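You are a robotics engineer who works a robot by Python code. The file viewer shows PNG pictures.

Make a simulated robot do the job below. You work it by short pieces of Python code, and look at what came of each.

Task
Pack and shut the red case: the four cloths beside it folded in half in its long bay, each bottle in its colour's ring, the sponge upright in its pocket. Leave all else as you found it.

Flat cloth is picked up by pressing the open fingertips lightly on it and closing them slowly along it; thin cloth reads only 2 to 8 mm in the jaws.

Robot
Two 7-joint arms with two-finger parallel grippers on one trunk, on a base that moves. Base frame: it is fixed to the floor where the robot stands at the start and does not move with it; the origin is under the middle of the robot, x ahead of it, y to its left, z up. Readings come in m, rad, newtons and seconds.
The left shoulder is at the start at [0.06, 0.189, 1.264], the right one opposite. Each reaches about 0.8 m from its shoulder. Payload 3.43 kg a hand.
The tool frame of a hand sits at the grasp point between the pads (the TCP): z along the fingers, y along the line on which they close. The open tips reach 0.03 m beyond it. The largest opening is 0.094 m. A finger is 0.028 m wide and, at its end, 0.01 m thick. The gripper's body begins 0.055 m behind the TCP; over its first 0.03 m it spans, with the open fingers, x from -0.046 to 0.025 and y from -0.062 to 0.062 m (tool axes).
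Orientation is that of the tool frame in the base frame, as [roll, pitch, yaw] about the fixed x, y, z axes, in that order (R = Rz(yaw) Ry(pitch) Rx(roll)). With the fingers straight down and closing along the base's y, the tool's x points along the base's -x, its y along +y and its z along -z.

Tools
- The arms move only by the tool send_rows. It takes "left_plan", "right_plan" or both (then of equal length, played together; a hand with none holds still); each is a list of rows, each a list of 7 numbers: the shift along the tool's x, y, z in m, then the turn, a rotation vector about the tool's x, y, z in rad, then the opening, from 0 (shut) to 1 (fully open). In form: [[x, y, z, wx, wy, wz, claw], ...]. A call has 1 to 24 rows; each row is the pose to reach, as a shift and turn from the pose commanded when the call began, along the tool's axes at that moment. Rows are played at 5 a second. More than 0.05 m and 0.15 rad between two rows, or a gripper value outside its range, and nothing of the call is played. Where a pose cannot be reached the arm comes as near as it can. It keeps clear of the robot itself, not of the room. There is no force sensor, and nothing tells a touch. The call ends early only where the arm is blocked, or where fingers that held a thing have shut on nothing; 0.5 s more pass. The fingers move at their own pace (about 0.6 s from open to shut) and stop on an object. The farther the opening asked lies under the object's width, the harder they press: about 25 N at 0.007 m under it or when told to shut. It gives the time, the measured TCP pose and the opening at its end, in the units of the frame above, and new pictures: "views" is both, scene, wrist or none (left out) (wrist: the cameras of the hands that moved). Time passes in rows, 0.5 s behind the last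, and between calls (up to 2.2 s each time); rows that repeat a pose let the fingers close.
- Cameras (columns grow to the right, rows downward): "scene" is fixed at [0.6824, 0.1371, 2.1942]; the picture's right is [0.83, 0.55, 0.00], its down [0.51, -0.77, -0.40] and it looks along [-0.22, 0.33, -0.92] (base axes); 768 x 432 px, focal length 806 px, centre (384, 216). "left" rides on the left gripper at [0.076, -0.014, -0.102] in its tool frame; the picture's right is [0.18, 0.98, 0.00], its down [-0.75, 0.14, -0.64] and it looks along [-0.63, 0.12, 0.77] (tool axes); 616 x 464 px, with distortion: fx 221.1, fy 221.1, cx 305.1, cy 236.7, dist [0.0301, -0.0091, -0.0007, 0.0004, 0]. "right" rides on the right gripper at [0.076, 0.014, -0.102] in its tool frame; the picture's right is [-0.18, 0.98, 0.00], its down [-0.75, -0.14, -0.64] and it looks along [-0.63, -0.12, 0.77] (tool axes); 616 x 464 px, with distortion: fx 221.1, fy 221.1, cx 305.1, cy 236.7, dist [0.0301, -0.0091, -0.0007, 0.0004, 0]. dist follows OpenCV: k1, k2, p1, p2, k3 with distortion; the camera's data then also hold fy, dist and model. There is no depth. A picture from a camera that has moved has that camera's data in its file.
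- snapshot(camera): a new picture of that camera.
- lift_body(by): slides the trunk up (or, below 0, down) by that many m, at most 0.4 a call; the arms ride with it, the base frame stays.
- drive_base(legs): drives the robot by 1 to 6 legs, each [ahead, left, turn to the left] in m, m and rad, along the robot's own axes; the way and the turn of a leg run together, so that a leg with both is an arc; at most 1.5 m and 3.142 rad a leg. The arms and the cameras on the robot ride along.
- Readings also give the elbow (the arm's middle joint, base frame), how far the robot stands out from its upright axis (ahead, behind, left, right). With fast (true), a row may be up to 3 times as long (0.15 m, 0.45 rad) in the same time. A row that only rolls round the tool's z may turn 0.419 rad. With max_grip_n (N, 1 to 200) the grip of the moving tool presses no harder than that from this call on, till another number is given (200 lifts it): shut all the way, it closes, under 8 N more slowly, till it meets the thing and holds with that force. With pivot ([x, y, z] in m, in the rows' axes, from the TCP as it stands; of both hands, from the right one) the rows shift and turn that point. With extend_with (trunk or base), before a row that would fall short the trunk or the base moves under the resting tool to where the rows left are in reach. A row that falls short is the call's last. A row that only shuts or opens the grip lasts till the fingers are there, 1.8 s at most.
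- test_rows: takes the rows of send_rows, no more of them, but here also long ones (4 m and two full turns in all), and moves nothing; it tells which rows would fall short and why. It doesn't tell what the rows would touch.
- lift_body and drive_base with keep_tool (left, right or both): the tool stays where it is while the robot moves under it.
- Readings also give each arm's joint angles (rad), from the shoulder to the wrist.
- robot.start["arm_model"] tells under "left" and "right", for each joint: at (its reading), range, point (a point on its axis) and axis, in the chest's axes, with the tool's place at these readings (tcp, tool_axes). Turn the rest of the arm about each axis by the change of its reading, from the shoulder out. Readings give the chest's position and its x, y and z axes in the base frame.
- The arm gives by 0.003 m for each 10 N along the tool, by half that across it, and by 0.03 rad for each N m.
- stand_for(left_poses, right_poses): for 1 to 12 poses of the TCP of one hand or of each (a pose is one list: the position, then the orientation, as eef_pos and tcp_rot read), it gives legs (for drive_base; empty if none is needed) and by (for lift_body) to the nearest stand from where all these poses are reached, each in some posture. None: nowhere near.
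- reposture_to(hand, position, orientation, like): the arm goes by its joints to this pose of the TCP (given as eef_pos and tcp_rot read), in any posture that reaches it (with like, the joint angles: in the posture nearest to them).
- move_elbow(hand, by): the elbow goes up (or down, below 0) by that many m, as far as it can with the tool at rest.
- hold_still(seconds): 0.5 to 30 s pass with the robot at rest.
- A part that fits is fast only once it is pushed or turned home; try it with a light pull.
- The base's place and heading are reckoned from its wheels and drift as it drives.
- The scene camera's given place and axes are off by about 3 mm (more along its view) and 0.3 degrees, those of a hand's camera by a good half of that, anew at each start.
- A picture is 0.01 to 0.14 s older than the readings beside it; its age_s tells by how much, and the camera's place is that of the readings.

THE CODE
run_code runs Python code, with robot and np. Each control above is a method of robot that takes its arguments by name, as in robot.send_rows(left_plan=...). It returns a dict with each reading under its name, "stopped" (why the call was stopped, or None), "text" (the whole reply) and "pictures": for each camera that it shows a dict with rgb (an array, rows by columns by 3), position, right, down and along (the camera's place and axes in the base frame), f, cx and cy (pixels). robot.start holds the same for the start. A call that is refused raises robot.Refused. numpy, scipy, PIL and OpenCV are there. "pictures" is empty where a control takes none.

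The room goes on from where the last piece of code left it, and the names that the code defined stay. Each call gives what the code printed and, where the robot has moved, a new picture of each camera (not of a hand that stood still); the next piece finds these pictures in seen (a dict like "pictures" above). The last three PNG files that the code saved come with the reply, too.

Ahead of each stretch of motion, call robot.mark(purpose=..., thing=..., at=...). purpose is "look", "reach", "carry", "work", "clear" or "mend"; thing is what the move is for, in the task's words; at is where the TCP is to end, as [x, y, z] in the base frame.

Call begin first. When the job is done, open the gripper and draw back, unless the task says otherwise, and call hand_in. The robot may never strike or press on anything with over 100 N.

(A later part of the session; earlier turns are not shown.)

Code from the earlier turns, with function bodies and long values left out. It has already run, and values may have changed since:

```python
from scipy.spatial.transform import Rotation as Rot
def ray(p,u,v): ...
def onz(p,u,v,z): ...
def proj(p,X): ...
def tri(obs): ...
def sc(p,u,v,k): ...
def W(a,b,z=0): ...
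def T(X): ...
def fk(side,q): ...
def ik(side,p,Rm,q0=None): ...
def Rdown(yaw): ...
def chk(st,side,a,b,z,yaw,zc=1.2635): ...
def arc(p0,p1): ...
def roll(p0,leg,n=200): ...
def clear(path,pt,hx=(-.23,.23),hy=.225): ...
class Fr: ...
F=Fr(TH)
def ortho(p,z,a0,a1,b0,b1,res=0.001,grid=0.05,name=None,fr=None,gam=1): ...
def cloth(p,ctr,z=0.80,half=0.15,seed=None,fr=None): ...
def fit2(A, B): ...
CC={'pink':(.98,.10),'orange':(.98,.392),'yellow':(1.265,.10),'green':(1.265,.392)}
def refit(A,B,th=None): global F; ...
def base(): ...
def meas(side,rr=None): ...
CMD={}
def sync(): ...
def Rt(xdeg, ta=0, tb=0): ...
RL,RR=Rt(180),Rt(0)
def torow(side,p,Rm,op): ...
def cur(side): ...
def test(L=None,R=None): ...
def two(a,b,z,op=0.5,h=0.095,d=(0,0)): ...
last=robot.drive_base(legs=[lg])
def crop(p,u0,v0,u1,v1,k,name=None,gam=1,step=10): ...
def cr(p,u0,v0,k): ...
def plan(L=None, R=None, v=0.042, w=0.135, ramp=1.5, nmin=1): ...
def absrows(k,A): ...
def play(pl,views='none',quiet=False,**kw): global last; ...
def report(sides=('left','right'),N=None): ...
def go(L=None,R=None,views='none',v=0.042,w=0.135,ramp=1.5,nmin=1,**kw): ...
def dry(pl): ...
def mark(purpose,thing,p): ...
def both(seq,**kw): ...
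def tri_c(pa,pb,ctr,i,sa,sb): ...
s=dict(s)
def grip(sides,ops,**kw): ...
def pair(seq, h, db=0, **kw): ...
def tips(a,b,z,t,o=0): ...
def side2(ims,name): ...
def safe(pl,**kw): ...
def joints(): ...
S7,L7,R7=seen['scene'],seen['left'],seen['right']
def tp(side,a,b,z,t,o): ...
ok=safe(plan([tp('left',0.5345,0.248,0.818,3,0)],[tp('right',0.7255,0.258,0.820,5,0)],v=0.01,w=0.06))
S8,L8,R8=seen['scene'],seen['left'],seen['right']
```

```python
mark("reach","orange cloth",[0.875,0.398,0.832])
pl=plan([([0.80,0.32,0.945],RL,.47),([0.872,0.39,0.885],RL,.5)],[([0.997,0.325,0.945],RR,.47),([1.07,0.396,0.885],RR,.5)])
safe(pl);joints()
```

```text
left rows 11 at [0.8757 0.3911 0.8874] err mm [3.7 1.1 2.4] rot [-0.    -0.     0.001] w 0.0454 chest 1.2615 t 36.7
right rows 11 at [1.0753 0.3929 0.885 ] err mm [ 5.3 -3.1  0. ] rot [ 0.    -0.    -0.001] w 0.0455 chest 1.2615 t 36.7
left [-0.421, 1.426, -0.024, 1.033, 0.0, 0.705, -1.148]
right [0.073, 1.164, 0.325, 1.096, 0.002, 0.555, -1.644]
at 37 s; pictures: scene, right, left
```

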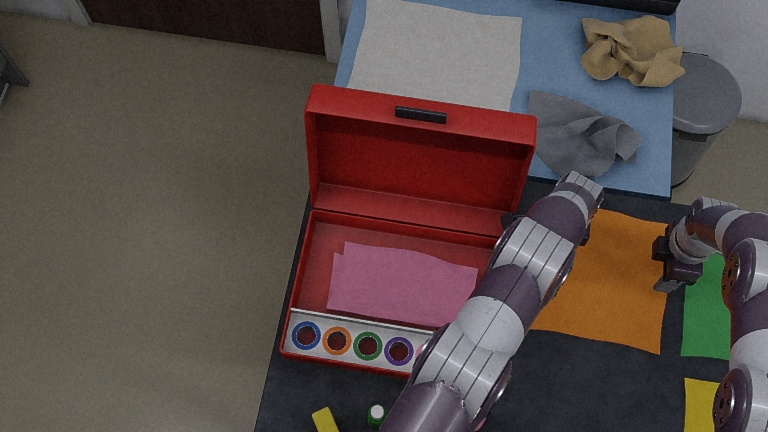

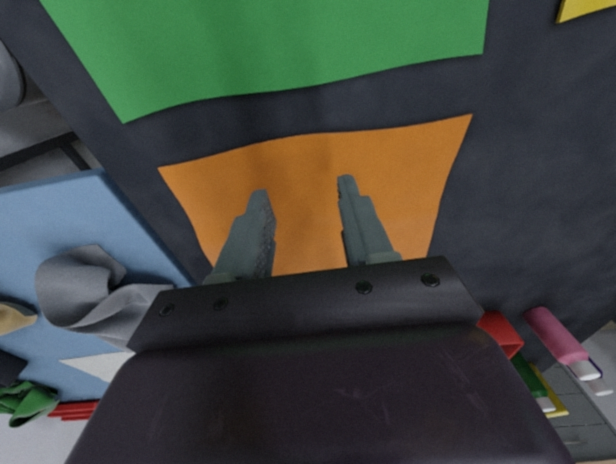

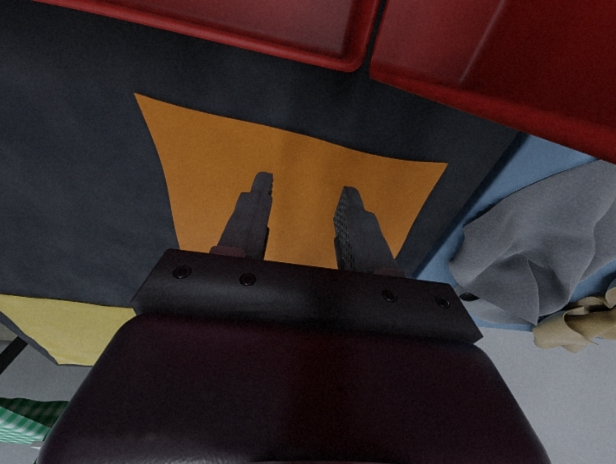

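```python
def syncp(sides=('left','right')):
    for k in sides: CMD[k]=(meas(k)[0],CMD[k][1])
def pinchpts(name,bias=0.008,z=0.8025):
    c=CC[name];Lp,Rp=seen['left'],seen['right']
    cl=cloth(Lp,c,z=z,seed=(c[0]-.11,c[1]-.06),half=.16)[0];c_r=cloth(Rp,c,z=z,seed=(c[0]+.1,c[1]-.06),half=.16)[0]
    print('L',cl[0],cl[3],cl[3,1]-cl[0,1],'R',c_r[1],c_r[2],c_r[2,1]-c_r[1,1])
    side2([ortho(p,z,c[0]-.2,c[0]+.2,c[1]-.16,c[1]+.16,.0006,.02) for p in(Lp,Rp)],'a.png')
    return (cl[0]+cl[3])/2+[0.031,bias],(c_r[1]+c_r[2])/2+[-0.025,bias]
gl,gr=pinchpts('orange');print(gl,gr)
S9=seen['scene'];ortho(S9,0.808,0.42,0.84,0.12,0.45,.0005,.02,name='b.png')
```

```text
L [0.8468 0.2631] [0.8516 0.5083] 0.24524999999999997 R [1.0922 0.2659] [1.0985 0.5153] 0.24933333333333346
[0.8802 0.3937] [1.0704 0.3986]
at 37 s; pictures: a.png, b.png
```

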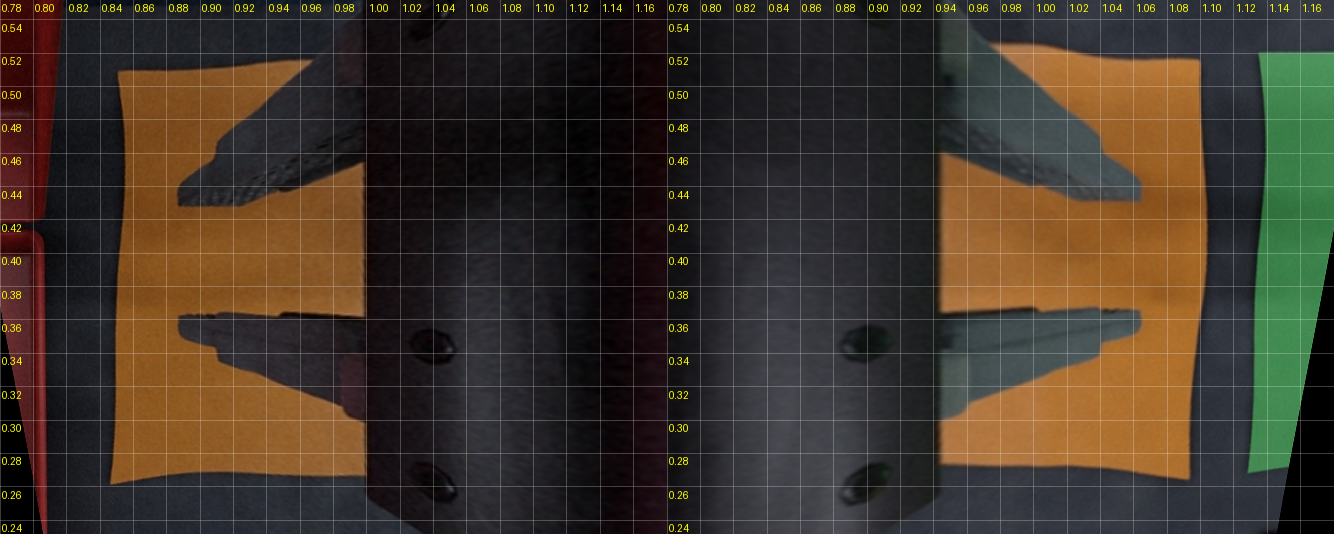

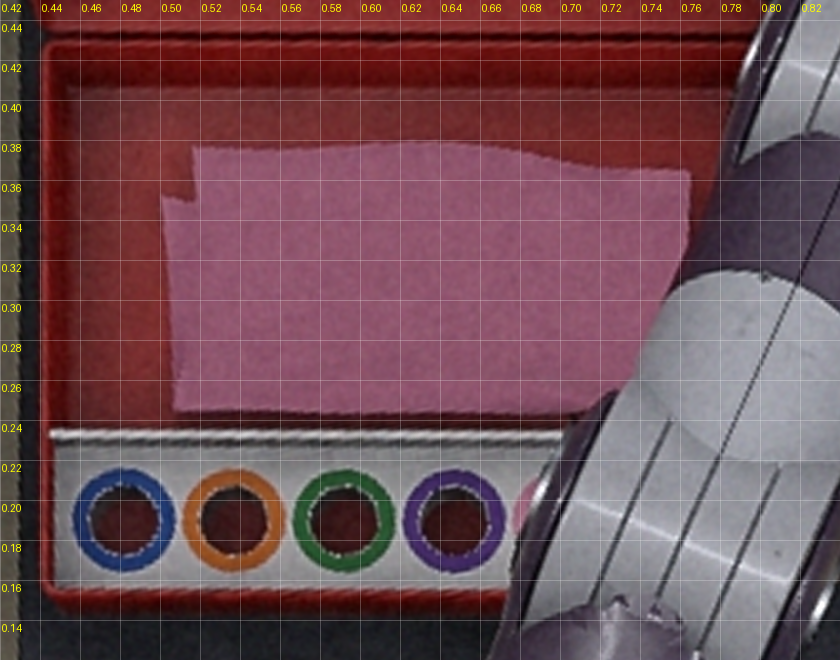

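```python
gl=gl+[-0.001,0.0015];gr=gr+[0,-0.003]
syncp()
safe(plan([([*gl,0.85],RL,.5),([*gl,0.8298],RL,.5)],[([*gr,0.85],RR,.5),([*gr,0.8305],RR,.5)],v=[0.025,0.01]))
```

```text
left rows 6 at [0.8793 0.3961 0.8324] err mm [0.1 0.9 2.6] rot [0.004 0.    0.001] w 0.0454 chest 1.2617 t 38.2
right rows 6 at [1.0706 0.3971 0.8337] err mm [0.2 1.5 3.2] rot [ 0.004 -0.    -0.001] w 0.0455 chest 1.2617 t 38.2
at 38 s; pictures: scene, right, left
```

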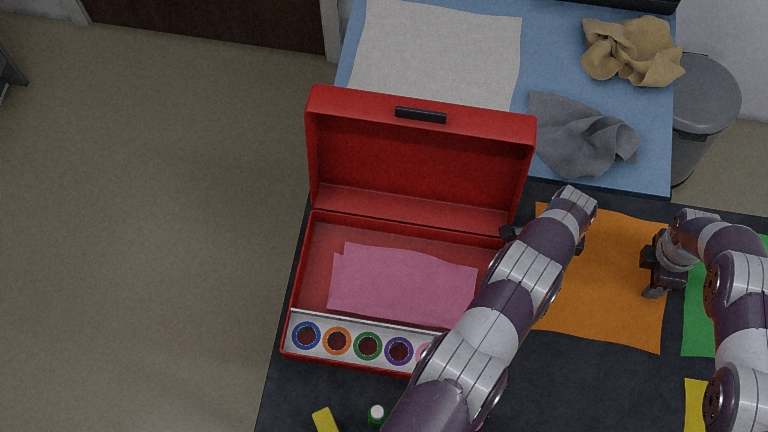

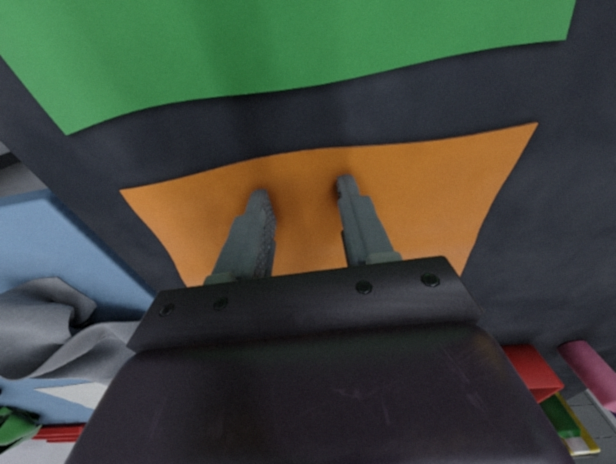

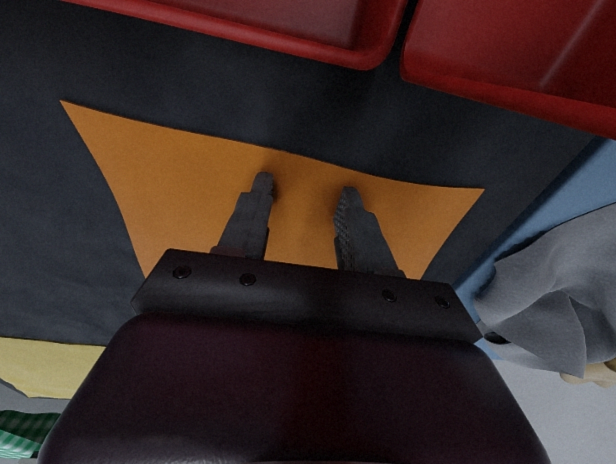

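```python
mark("work","orange cloth",[*gl,0.832])
ok=grip(('left','right'),[0.],max_grip_n=25)
```

```text
left rows 1 at [0.8791 0.397  0.8324] err mm [-0.1  1.8  2.6] rot [ 0.009 -0.005  0.001] w 0.0032 chest 1.2614 t 39.9
right rows 1 at [1.0703 0.3976 0.8342] err mm [-0.1  2.   3.7] rot [ 0.009 -0.    -0.001] w 0.0069 chest 1.2614 t 39.9
at 40 s; pictures: scene, right, left
```

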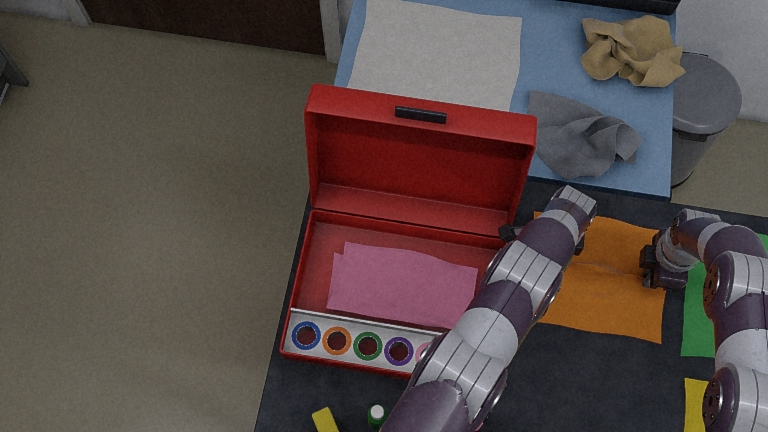

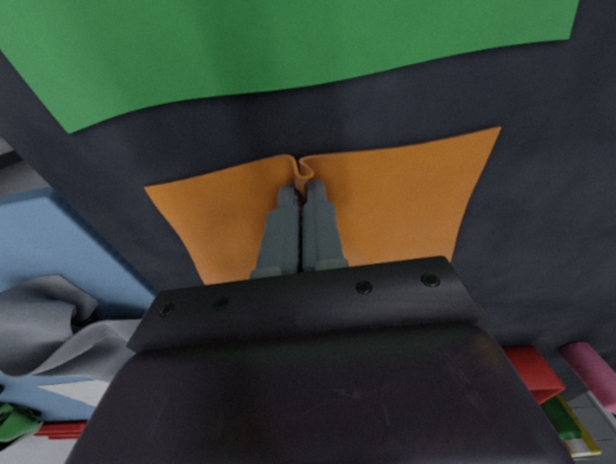

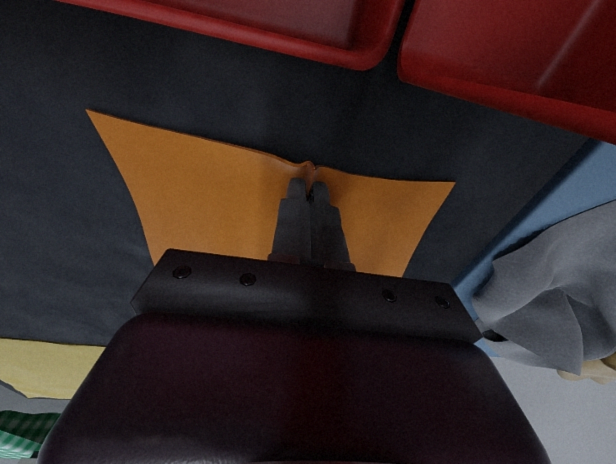

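```python
def halves(name):
    c=CC[name]
    for nm,da,ii in(('left',-.11,(0,3)),('right',.1,(1,2))):
        p=seen[nm];c1=cloth(p,c,z=.8025,seed=(c[0]+da,c[1]-.06))[0];c2=cloth(p,c,z=.8025,seed=(c[0]+da,c[1]+.07))[0];b=F.T(meas(nm)[0])[1]
        print(nm,'near',round(b-c1[ii[0],1],4),'far',round(c2[ii[1],1]-b,4))
halves('orange')
side2([crop(seen['left'],265,140,355,220,7,gam=.7),crop(seen['right'],255,135,345,215,7,gam=.7)],'b.png')
crop(seen['scene'],520,190,700,360,5,'c.png',.7)
```

```text
left near 0.1196 far 0.0911
right near 0.1119 far 0.1023
at 40 s; pictures: b.png, c.png
```

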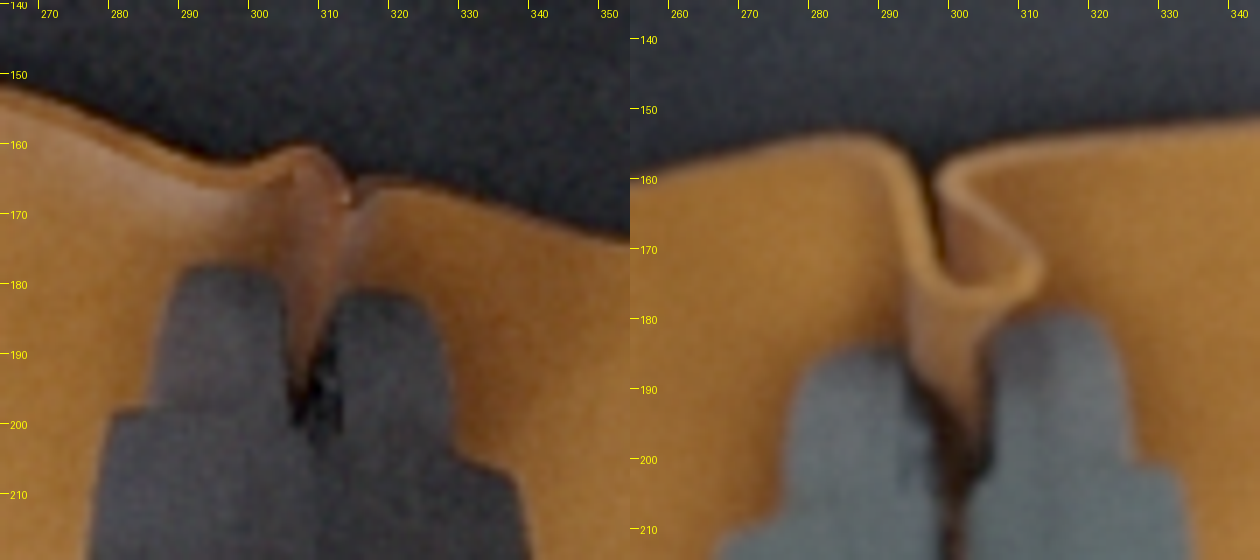

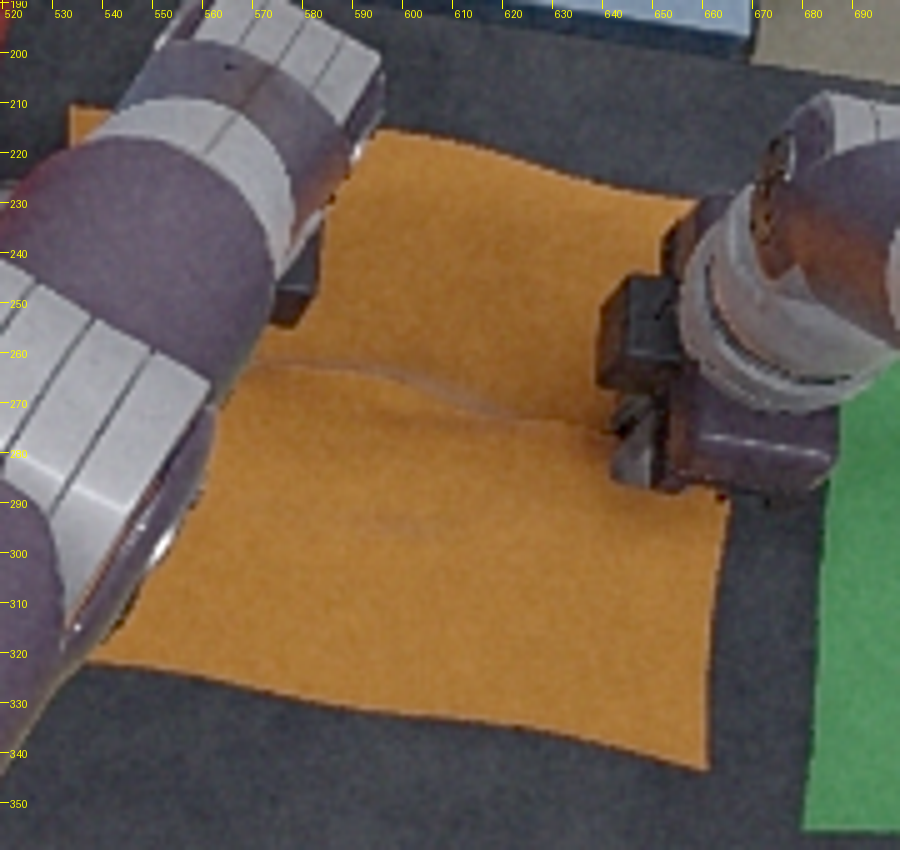

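```python
def held():
    l,r=F.T(meas('left')[0]),F.T(meas('right')[0]);return (l+r)/2,(r-l)/2
m,d=held();print(m,d)
mark("carry","orange cloth",[0.54,0.26,0.855])
h=d[0]-0.001
pl=pair([(m[0],m[1]-.003,0.90),(m[0]-.005,m[1]-.015,0.985),(0.91,0.345,1.03),(0.72,0.35,1.03),(0.645,0.378,1.0),(0.635,0.385,0.975)],h,0.002,v=[0.025,0.032,0.036,0.038,0.03,0.02])
safe(pl);joints()
```

```text
[0.9747 0.3973 0.8333] [0.0956 0.0003 0.0009]
NOT PLAYED: right hand would fall short: row 18, 19 (row 18: joint 6 at its end (1 is at the shoulder); short by 0.019 m and 0.0 rad; no clear posture reaches the last pose from here; it does with the base 0.0 m ahead and 0.2 to the left and the trunk moved by -0.15; with extend_with the robot looks for a place from which the rows are in reach)
left [-0.422, 1.651, -0.063, 0.796, 0.002, 0.745, -1.15]
right [0.063, 1.344, 0.293, 0.949, 0.002, 0.543, -1.635]
at 40 s; pictures: scene
```

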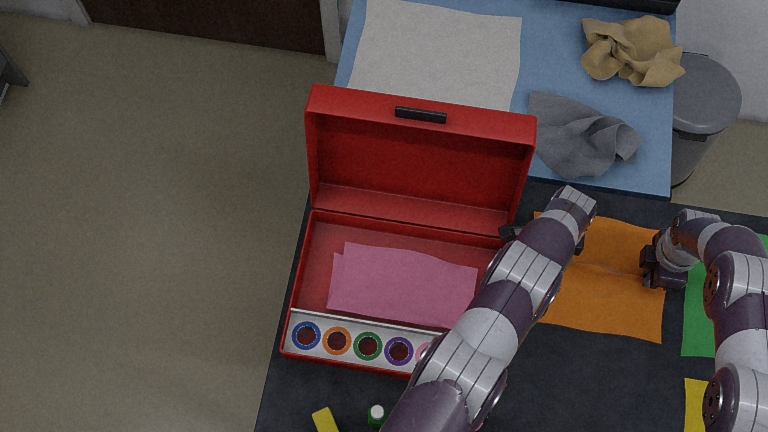

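```python
pl=pair([(m[0],m[1]-.003,0.90),(m[0]-.005,m[1]-.015,0.985,2),(0.91,0.345,1.03,4),(0.72,0.35,1.03,8),tips(0.645,0.376,.972,9),tips(0.635,0.383,0.946,9)],h,0.002,v=[0.025,0.032,0.036,0.038,0.03,0.02])
safe(pl);joints()
```

```text
left rows 19 at [0.5376 0.3753 0.9738] err mm [-2.8 -1.  -1.8] rot [ 0.004 -0.005  0.001] w 0.0031 chest 1.2614 t 44.3
right rows 19 at [0.7275 0.3819 0.9756] err mm [-2.1  1.6 -0. ] rot [ 0.001 -0.003 -0.01 ] w 0.0036 chest 1.2614 t 44.3
left [0.281, 0.915, 0.195, 1.524, 0.141, 0.354, -1.979]
right [-0.621, 1.136, 0.215, 0.929, -0.143, 0.738, -0.841]
at 44 s; pictures: scene, right, left
```

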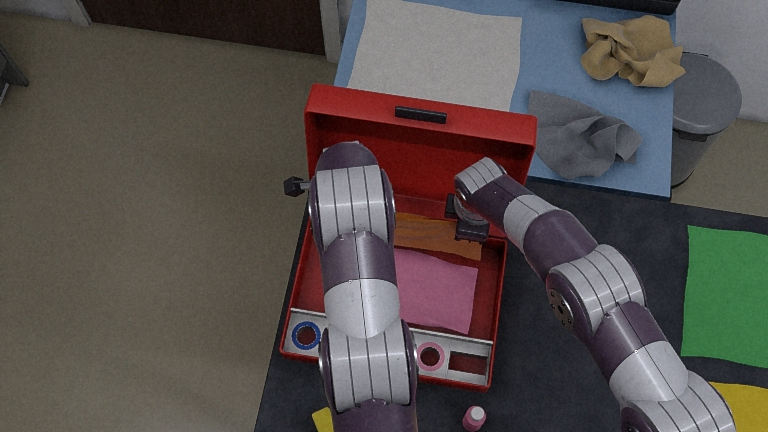

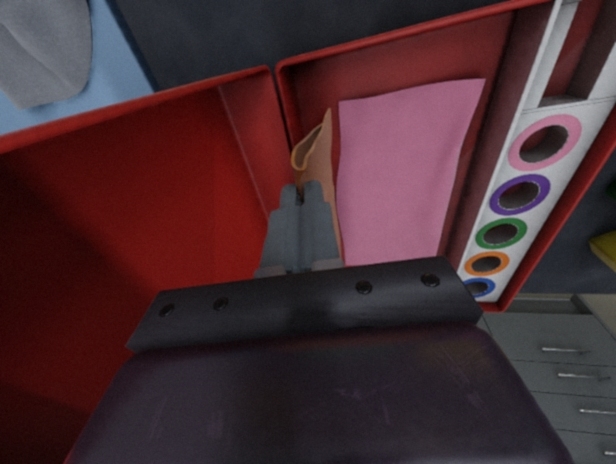

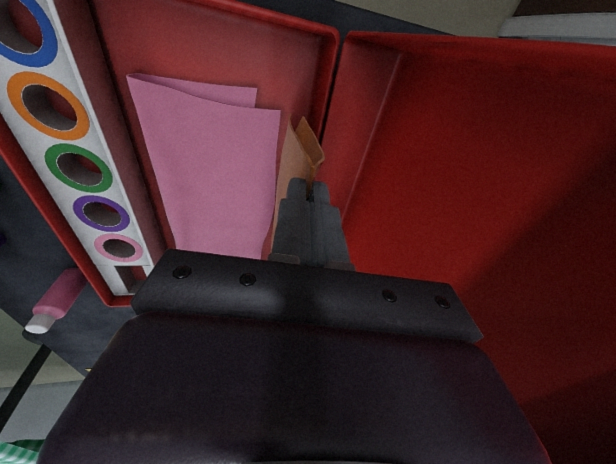

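```python
pl=pair([tips(0.635,0.374,0.922,7),tips(0.635,0.322,0.872,3),tips(0.635,0.262,0.828,0)],h,0.002,v=0.021)
safe(pl);joints()
def baypics(z=0.812):
    side2([ortho(seen[k],z,0.42,0.84,0.12,0.45,.0006,.02,gam=.8) for k in('left','right')],'a.png')
```

```text
left rows 10 at [0.539  0.2589 0.8564] err mm [-1.4 -1.1 -1.6] rot [ 0.002 -0.005  0.003] w 0.0031 chest 1.2614 t 46.9
right rows 10 at [0.7268 0.2662 0.8572] err mm [-2.7  2.2 -0.8] rot [ 0.009 -0.005 -0.006] w 0.0036 chest 1.2614 t 46.9
left [0.342, 1.059, 0.368, 1.6, 0.045, 0.112, -1.955]
right [-0.728, 1.201, 0.384, 1.047, -0.019, 0.504, -0.819]
at 47 s; pictures: scene, right, left
```

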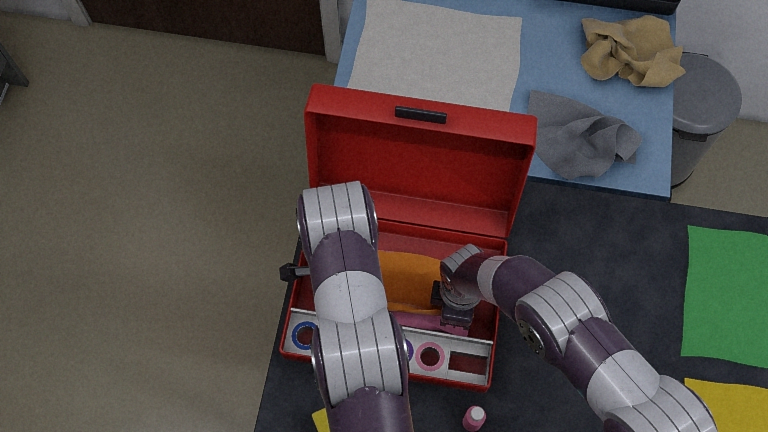

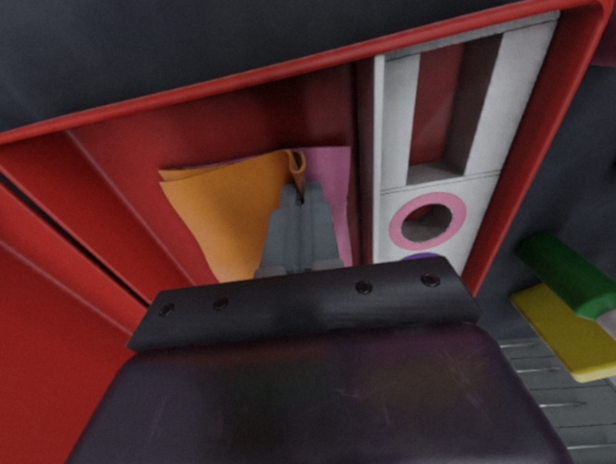

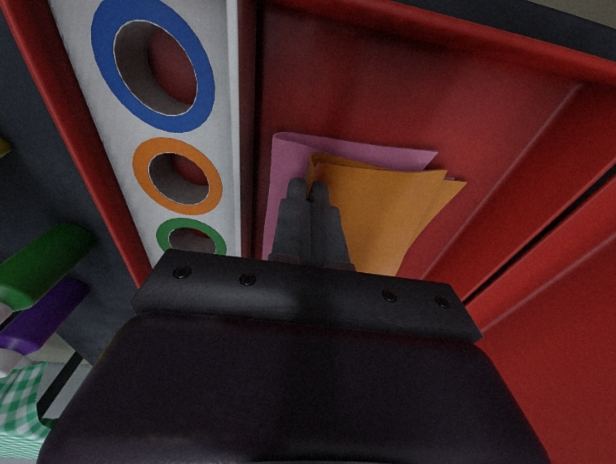

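```python
mark("clear","orange cloth",[0.55,0.262,0.94])
pl=pair([tips(0.635,0.259,0.827,0,.17),tips(0.635,0.256,0.86,0,.22),tips(0.65,0.26,0.915,0,.35)],h,0.002,v=[0.003,0.02,0.035])
safe(pl);syncp()
def trystand(st,seq,dz=0):
    # test_rows for poses as they would lie relative to the robot at stand st
    b0=base();dth=b0[2]-st[2];Rz=Rot.from_euler('z',dth).as_matrix();kw={}
    for k,sg,xd in(('left',-1,180),('right',1,0)):
        rows=[]
        for x in seq:
            p=np.array([x[0]+sg*0.095-st[0],x[1]-st[1],x[2]-dz]);p=Rz@p+[b0[0],b0[1],0]
            rows.append(torow(k,p,Rz@Rt(xd,x[3] if len(x)>3 else 0),.5))
        kw[k+'_plan']=rows
    print(np.round(st,3),dz,robot.test_rows(**kw)['text'][:330])
def yseq(t,ac=.64): return [(1.0,.2,.97),(1.262,.105,.9),(1.262,.105,.83),(1.262,.11,.97),(1.15,.25,1.03),(.72,.33,1.03,t),tips(ac,.38,.95,t),tips(ac,.32,.875,t/3),tips(ac,.26,.83,0)]
for st,dz,t in [((.852,-.147,np.pi/2),-.08,10),((.852,-.147,np.pi/2),.05,10),((.90,-.15,np.pi/2),0,14),((.92,-.16,np.pi/2),0,18),((.92,-.16,np.pi/2),-.05,18),((.9,-.16,np.pi/2-.1),0,18)]:
    trystand(st,yseq(t),dz)
```

```text
left rows 6 at [0.5539 0.2572 0.9433] err mm [-1.5 -0.8 -1.7] rot [ 0.002 -0.007  0.003] w 0.0337 chest 1.2614 t 48.9
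right rows 6 at [0.7426 0.2641 0.9448] err mm [-2.   2.1 -0.2] rot [ 0.002 -0.002 -0.004] w 0.0336 chest 1.2614 t 48.9
[ 0.852 -0.147  1.571] -0.08 left hand would fall short: row 5 (row 5: joint 6 at its end (1 is at the shoulder); short by 0.031 m and 0.0 rad; another posture of the arm reaches the last pose; with extend_with the robot looks for a place from which the rows are in reach)
[ 0.852 -0.147  1.571] 0.05 left hand would fall short: row 3, 4 (row 3: the arm would meet the robot's body; short by 0.067 m and 0.0 rad; another posture of the arm reaches the last pose; with extend_with the robot looks for a place from which the rows are in reach)
[ 0.9   -0.15   1.571] 0 every row is in reach
[ 0.92  -0.16   1.571] 0 every row is in reach
[ 0.92  -0.16   1.571] -0.05 every row is in reach
[ 0.9   -0.16   1.471] 0 every row is in reach
at 49 s; pictures: scene, right, left
```

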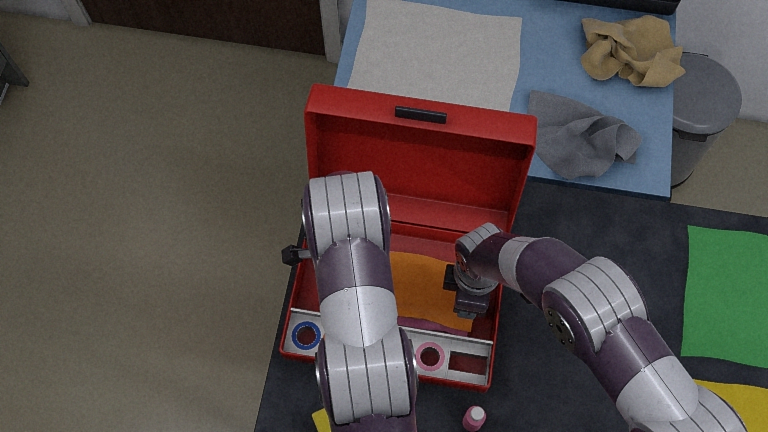

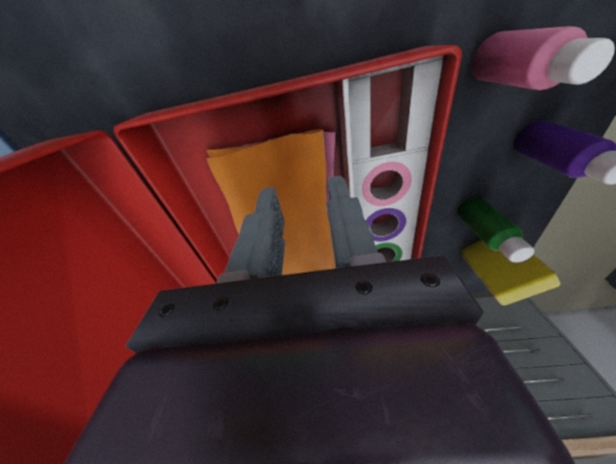

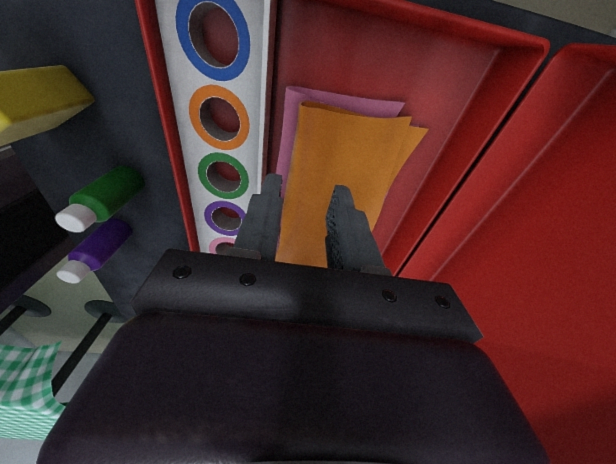

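```python
baypics();import shutil;shutil.copy('a.png','b.png')
def gseq(t,ac=.64): return [(1.0,.35,.97),(1.262,.395,.9),(1.262,.395,.83),(1.262,.39,.93),(1.15,.36,1.0),(.93,.345,1.03,t/2),(.72,.34,1.03,t),tips(ac,.38,.95,t),tips(ac,.32,.875,t/3),tips(ac,.26,.83,0)]
for st,dz,t in [((.985,-.055,np.pi/2),0,12),((1.0,-.07,np.pi/2),0,16),((1.0,-.06,np.pi/2),0,14)]:
    trystand(st,gseq(t),dz)
def drive(st,turn=True):
    global last
    lg=arc(base(),st)
    if not turn: lg[2]=0.
    b0=np.array(last['robot x, y, heading']);last=robot.drive_base(legs=[lg]);b1=np.array(last['robot x, y, heading'])
    Rz=Rot.from_euler('z',b1[2]-b0[2]).as_matrix()
    for k in CMD: CMD[k]=(meas(k)[0],Rz@CMD[k][1])
    print('leg',np.round(lg,3),'base',base(),last['stopped'],{k:last[k] for k in last if k not in s})
mark("reach","yellow cloth",[1.165,0.107,0.832])
drive((0.91,-0.15,np.pi/2),turn=False)
pl=plan([([0.84,0.20,0.955],RL,.42),([1.08,0.125,0.925],RL,.48),([1.163,0.105,0.885],RL,.5)],[([1.035,0.205,0.955],RR,.42),([1.275,0.13,0.925],RR,.48),([1.357,0.107,0.885],RR,.5)])
safe(pl);joints()
```

```text
[ 0.985 -0.055  1.571] 0 every row is in reach
[ 1.    -0.07   1.571] 0 every row is in reach
[ 1.    -0.06   1.571] 0 every row is in reach
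leg [-0.003 -0.058  0.   ] base [ 0.9094 -0.1522  1.5661] None {}
left rows 16 at [1.1641 0.1103 0.8878] err mm [1.1 5.3 2.8] rot [-0.002 -0.003  0.004] w 0.0456 chest 1.259 t 55.0
right rows 16 at [1.3573 0.1078 0.8848] err mm [ 0.3  0.8 -0.2] rot [ 0.002 -0.002  0.001] w 0.0456 chest 1.259 t 55.0
left [-1.143, 1.351, -0.091, 1.346, 0.007, 0.531, -0.431]
right [0.913, 0.616, 0.955, 1.426, -0.002, 0.14, -2.482]
at 55 s; pictures: scene, right, left, a.png, b.png
```

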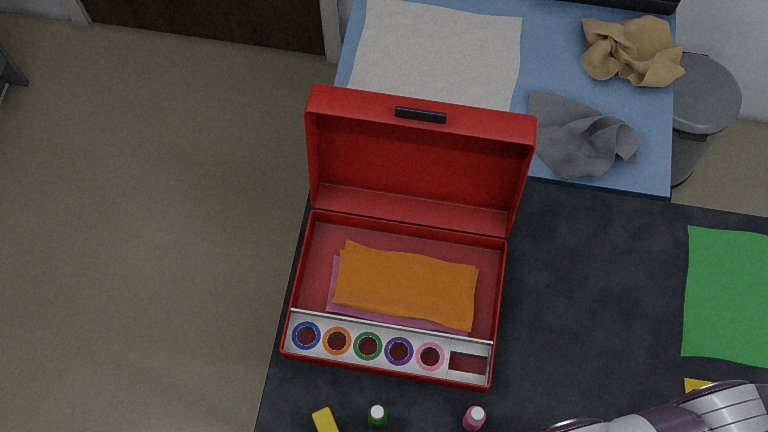

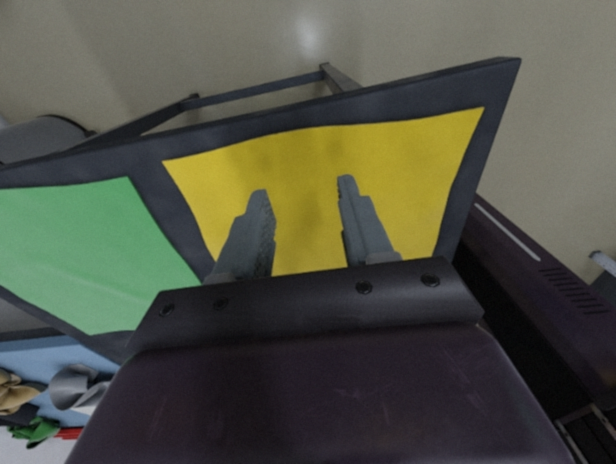

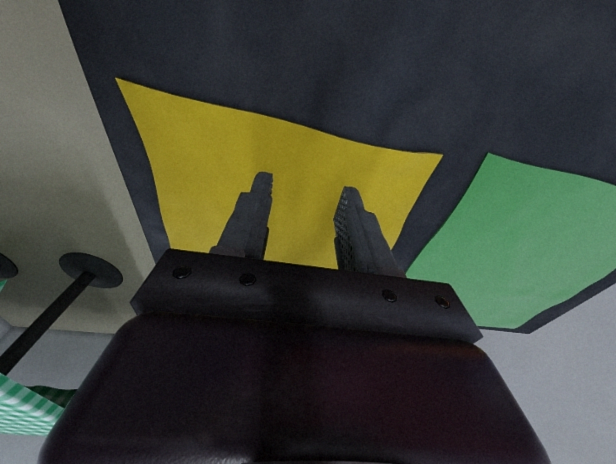

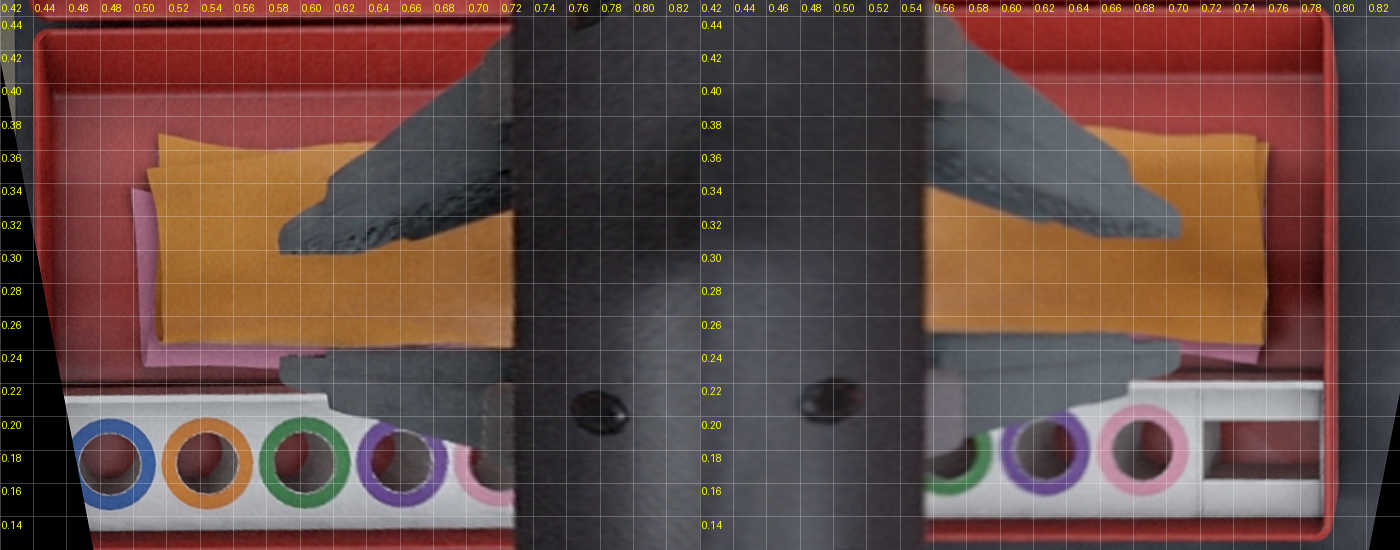

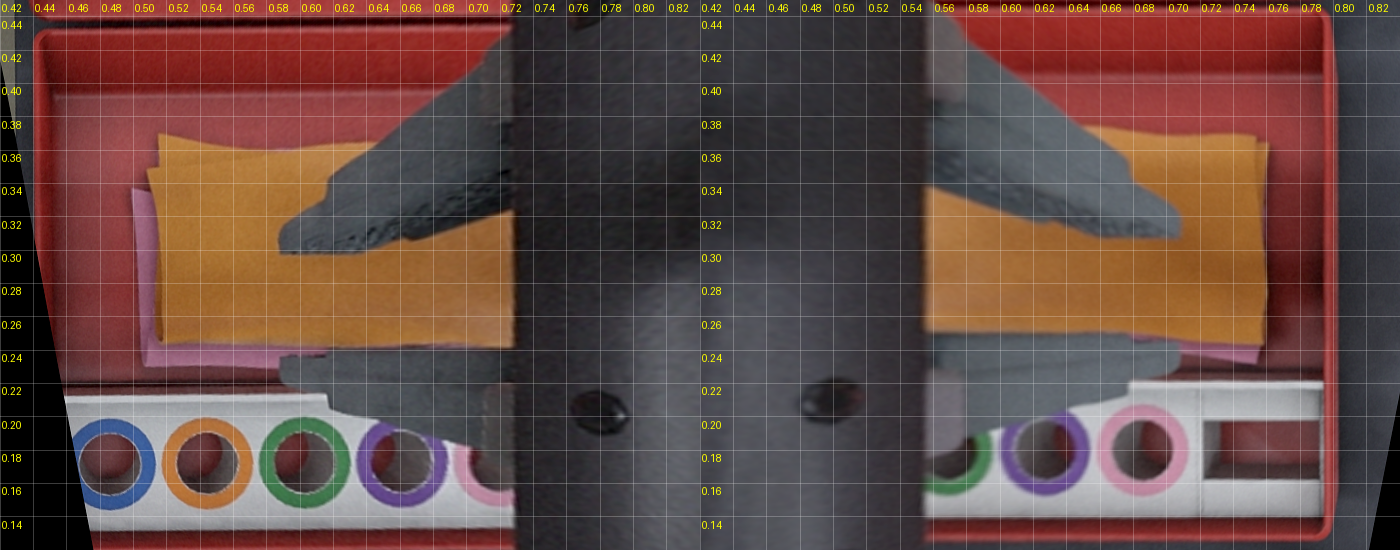

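```python
gl,gr=pinchpts('yellow',bias=0);print(gl,gr)
```

```text
L [ 1.1291 -0.0283] [1.1341 0.2188] 0.24716666666666665 R [ 1.3775 -0.0258] [1.385  0.2233] 0.24900000000000005
[1.1626 0.0953] [1.3563 0.0988]
at 55 s; pictures: a.png
```

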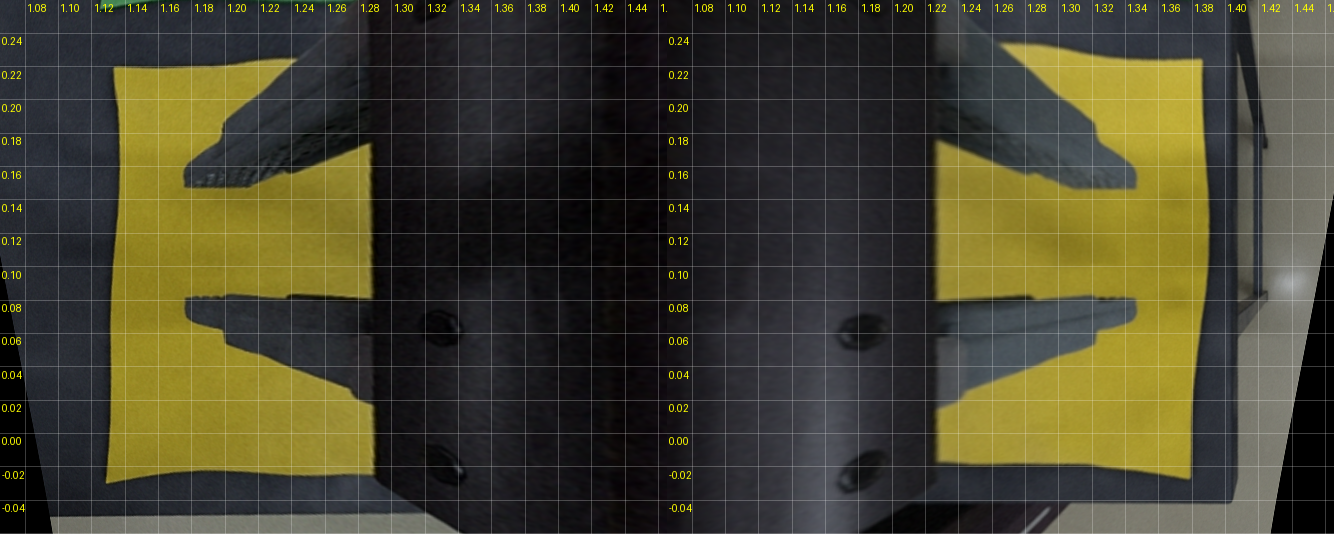

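```python
def pinch(name,gl,gr,zl=0.8305,zr=0.8308):
    syncp()
    if not safe(plan([([*gl,0.85],RL,.5),([*gl,zl],RL,.5)],[([*gr,0.85],RR,.5),([*gr,zr],RR,.5)],v=[0.025,0.01])): return
    e=[meas(k)[0][2]-CMD[k][0][2] for k in('left','right')]
    if min(e)<0.0013 or max(e)>0.006: print('contact unclear',e);return
    mark("work",name+" cloth",[*gl,0.832])
    grip(('left','right'),[0.],max_grip_n=25);return True
gl=gl+[-0.001,0.0058];gr=gr+[0.001,0.0052]
pinch('yellow',gl,gr)
```

```text
left rows 6 at [1.1622 0.1011 0.8333] err mm [0.6 0.  2.8] rot [-0.002 -0.003  0.004] w 0.0456 chest 1.2594 t 56.4
right rows 6 at [1.3571 0.1042 0.8331] err mm [-0.1  0.2  2.3] rot [ 0.004 -0.003  0.001] w 0.0456 chest 1.2594 t 56.4
left rows 1 at [1.1625 0.1007 0.8332] err mm [ 0.9 -0.3  2.7] rot [-0.002 -0.011  0.01 ] w 0.0035 chest 1.2592 t 61.6
right rows 1 at [1.3575 0.1062 0.8333] err mm [0.2 2.3 2.5] rot [ 0.004 -0.007 -0.003] w 0.0032 chest 1.2592 t 61.6
at 62 s; pictures: scene, right, left
```

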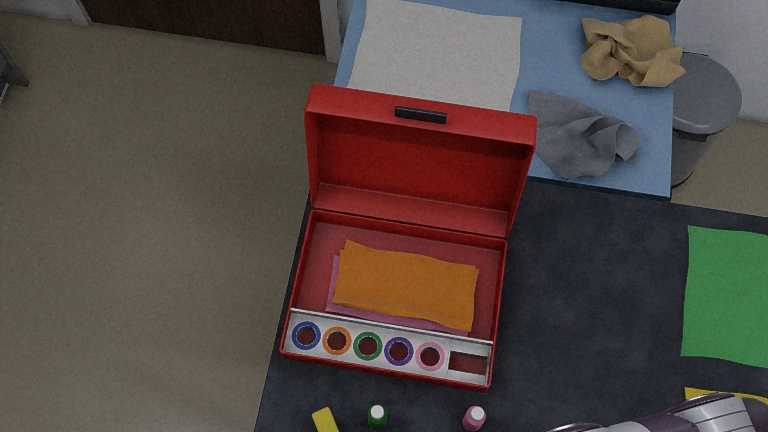

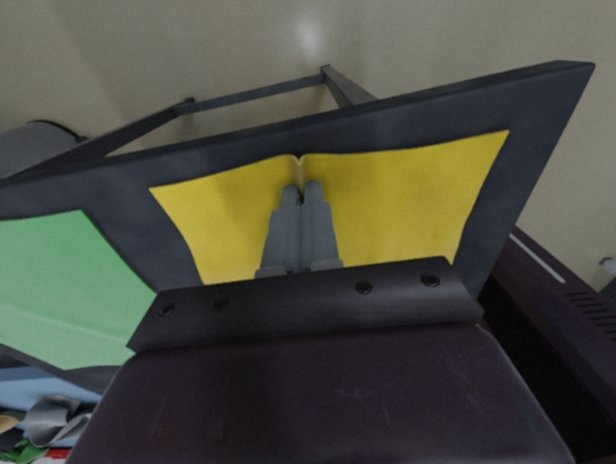

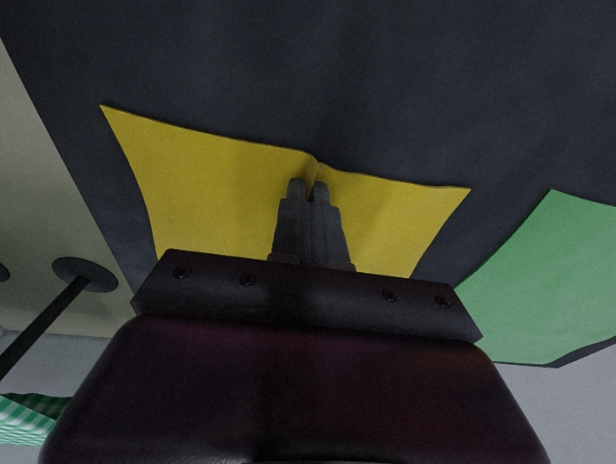

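```python
halves('yellow');m,d=held();print(m,d);h=d[0]-0.001
syncp()
mark("carry","yellow cloth",[0.54,0.26,0.86])
pl=pair([(m[0],m[1]+.002,0.90),(m[0]-.012,m[1]+.02,0.98),(1.13,0.21,1.02,2),(0.92,0.31,1.032,7),(0.72,0.345,1.03,14),tips(0.645,0.374,.975,15),tips(0.637,0.381,0.948,15)],h,0.0028,v=[0.025,0.032,0.04,0.044,0.04,0.03,0.02])
safe(pl);joints()
```

```text
left near 0.1139 far 0.1025
right near 0.1174 far 0.0976
[1.26   0.1035 0.8333] [0.0975 0.0028 0.    ]
left rows 26 at [0.5344 0.3636 0.971 ] err mm [-6.1 -6.8 -6. ] rot [ 0.004 -0.014  0.005] w 0.0034 chest 1.2591 t 68.2
right rows 26 at [0.7286 0.3734 0.9759] err mm [-4.9 -2.6 -1.1] rot [0.002 0.005 0.001] w 0.0031 chest 1.2591 t 68.2
left [0.438, 0.927, 0.182, 1.553, 0.476, 0.271, -2.449]
right [-0.731, 1.162, 0.325, 0.691, -0.246, 0.775, -0.681]
at 69 s; pictures: scene, right, left
```

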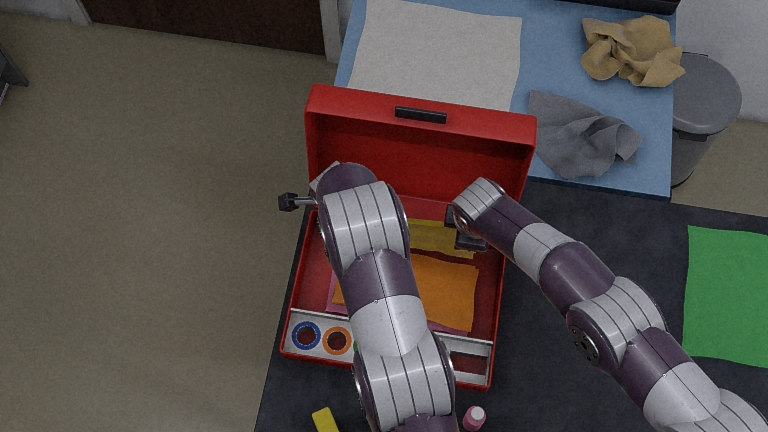

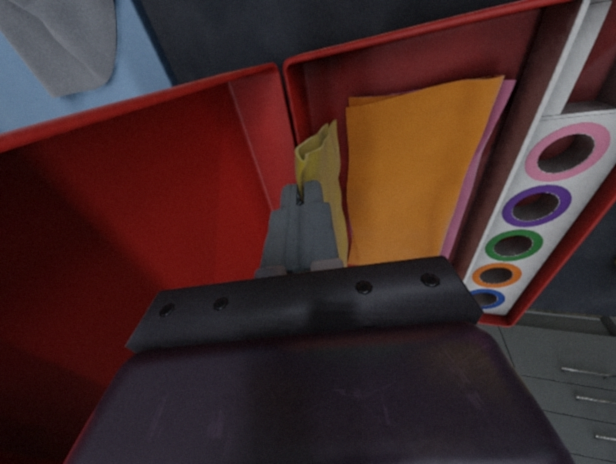

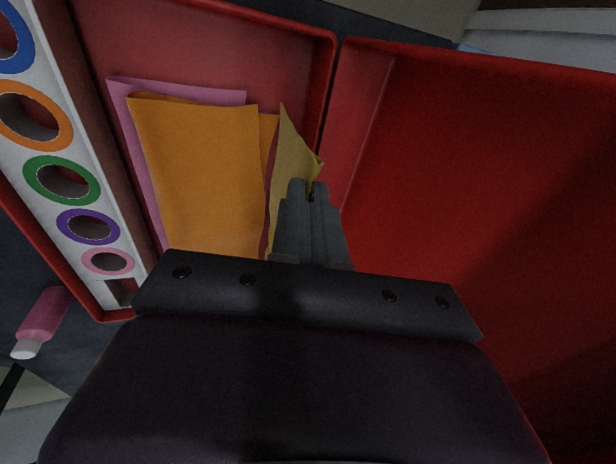

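```python
baypics(0.808);shutil.copy('a.png','b.png');baypics(0.85)
```

```text
at 69 s; pictures: b.png, a.png
```

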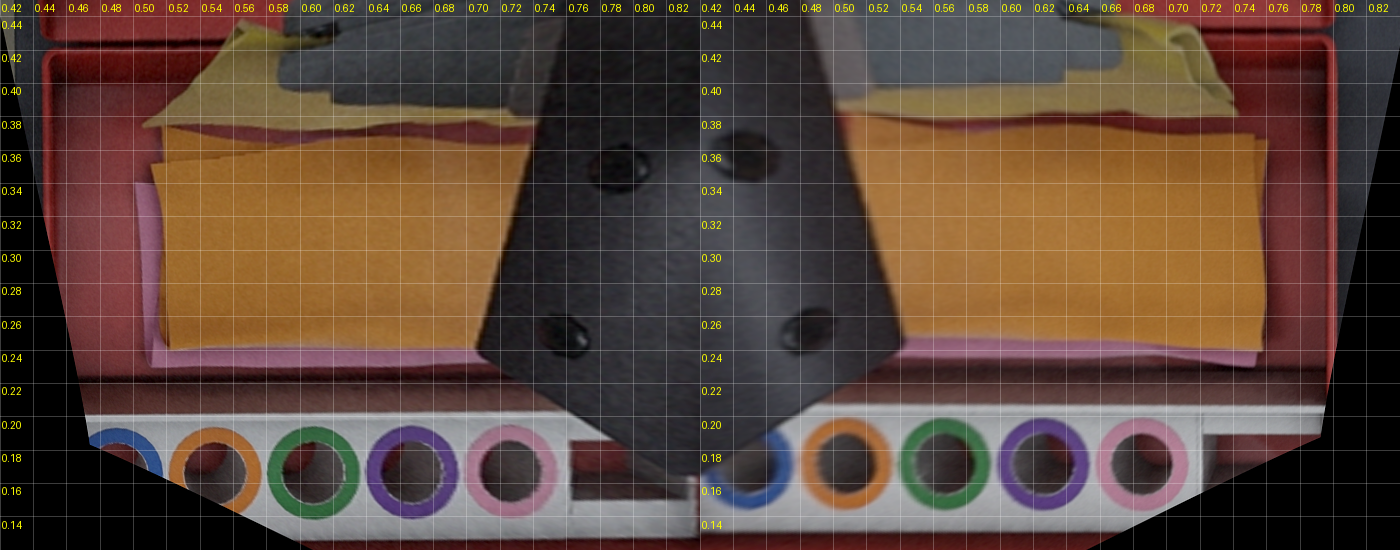

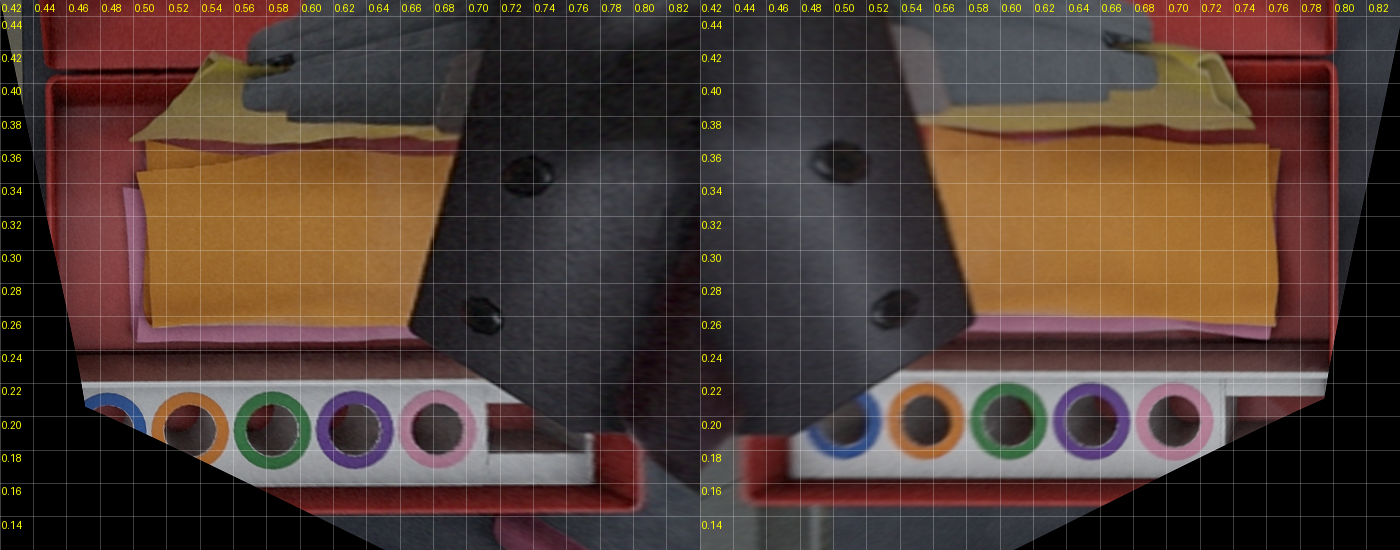

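```python
syncp()
pl=pair([tips(0.633,0.372,0.925,12),tips(0.634,0.322,0.877,5),tips(0.635,0.262,0.833,0)],h+.0005,0.0035,v=0.021)
safe(pl);joints();baypics(0.818)
```

```text
left rows 10 at [0.5395 0.2583 0.8627] err mm [ 1.5 -0.2 -0.3] rot [ 0.007 -0.014  0.006] w 0.0034 chest 1.259 t 71.4
right rows 10 at [0.7328 0.2659 0.8627] err mm [ 0.7  0.4 -0.3] rot [0.007 0.003 0.004] w 0.0031 chest 1.259 t 71.4
left [0.483, 1.112, 0.253, 1.583, 0.075, 0.192, -2.122]
right [-0.798, 1.274, 0.414, 0.752, -0.003, 0.693, -0.775]
at 71 s; pictures: scene, right, left, a.png
```

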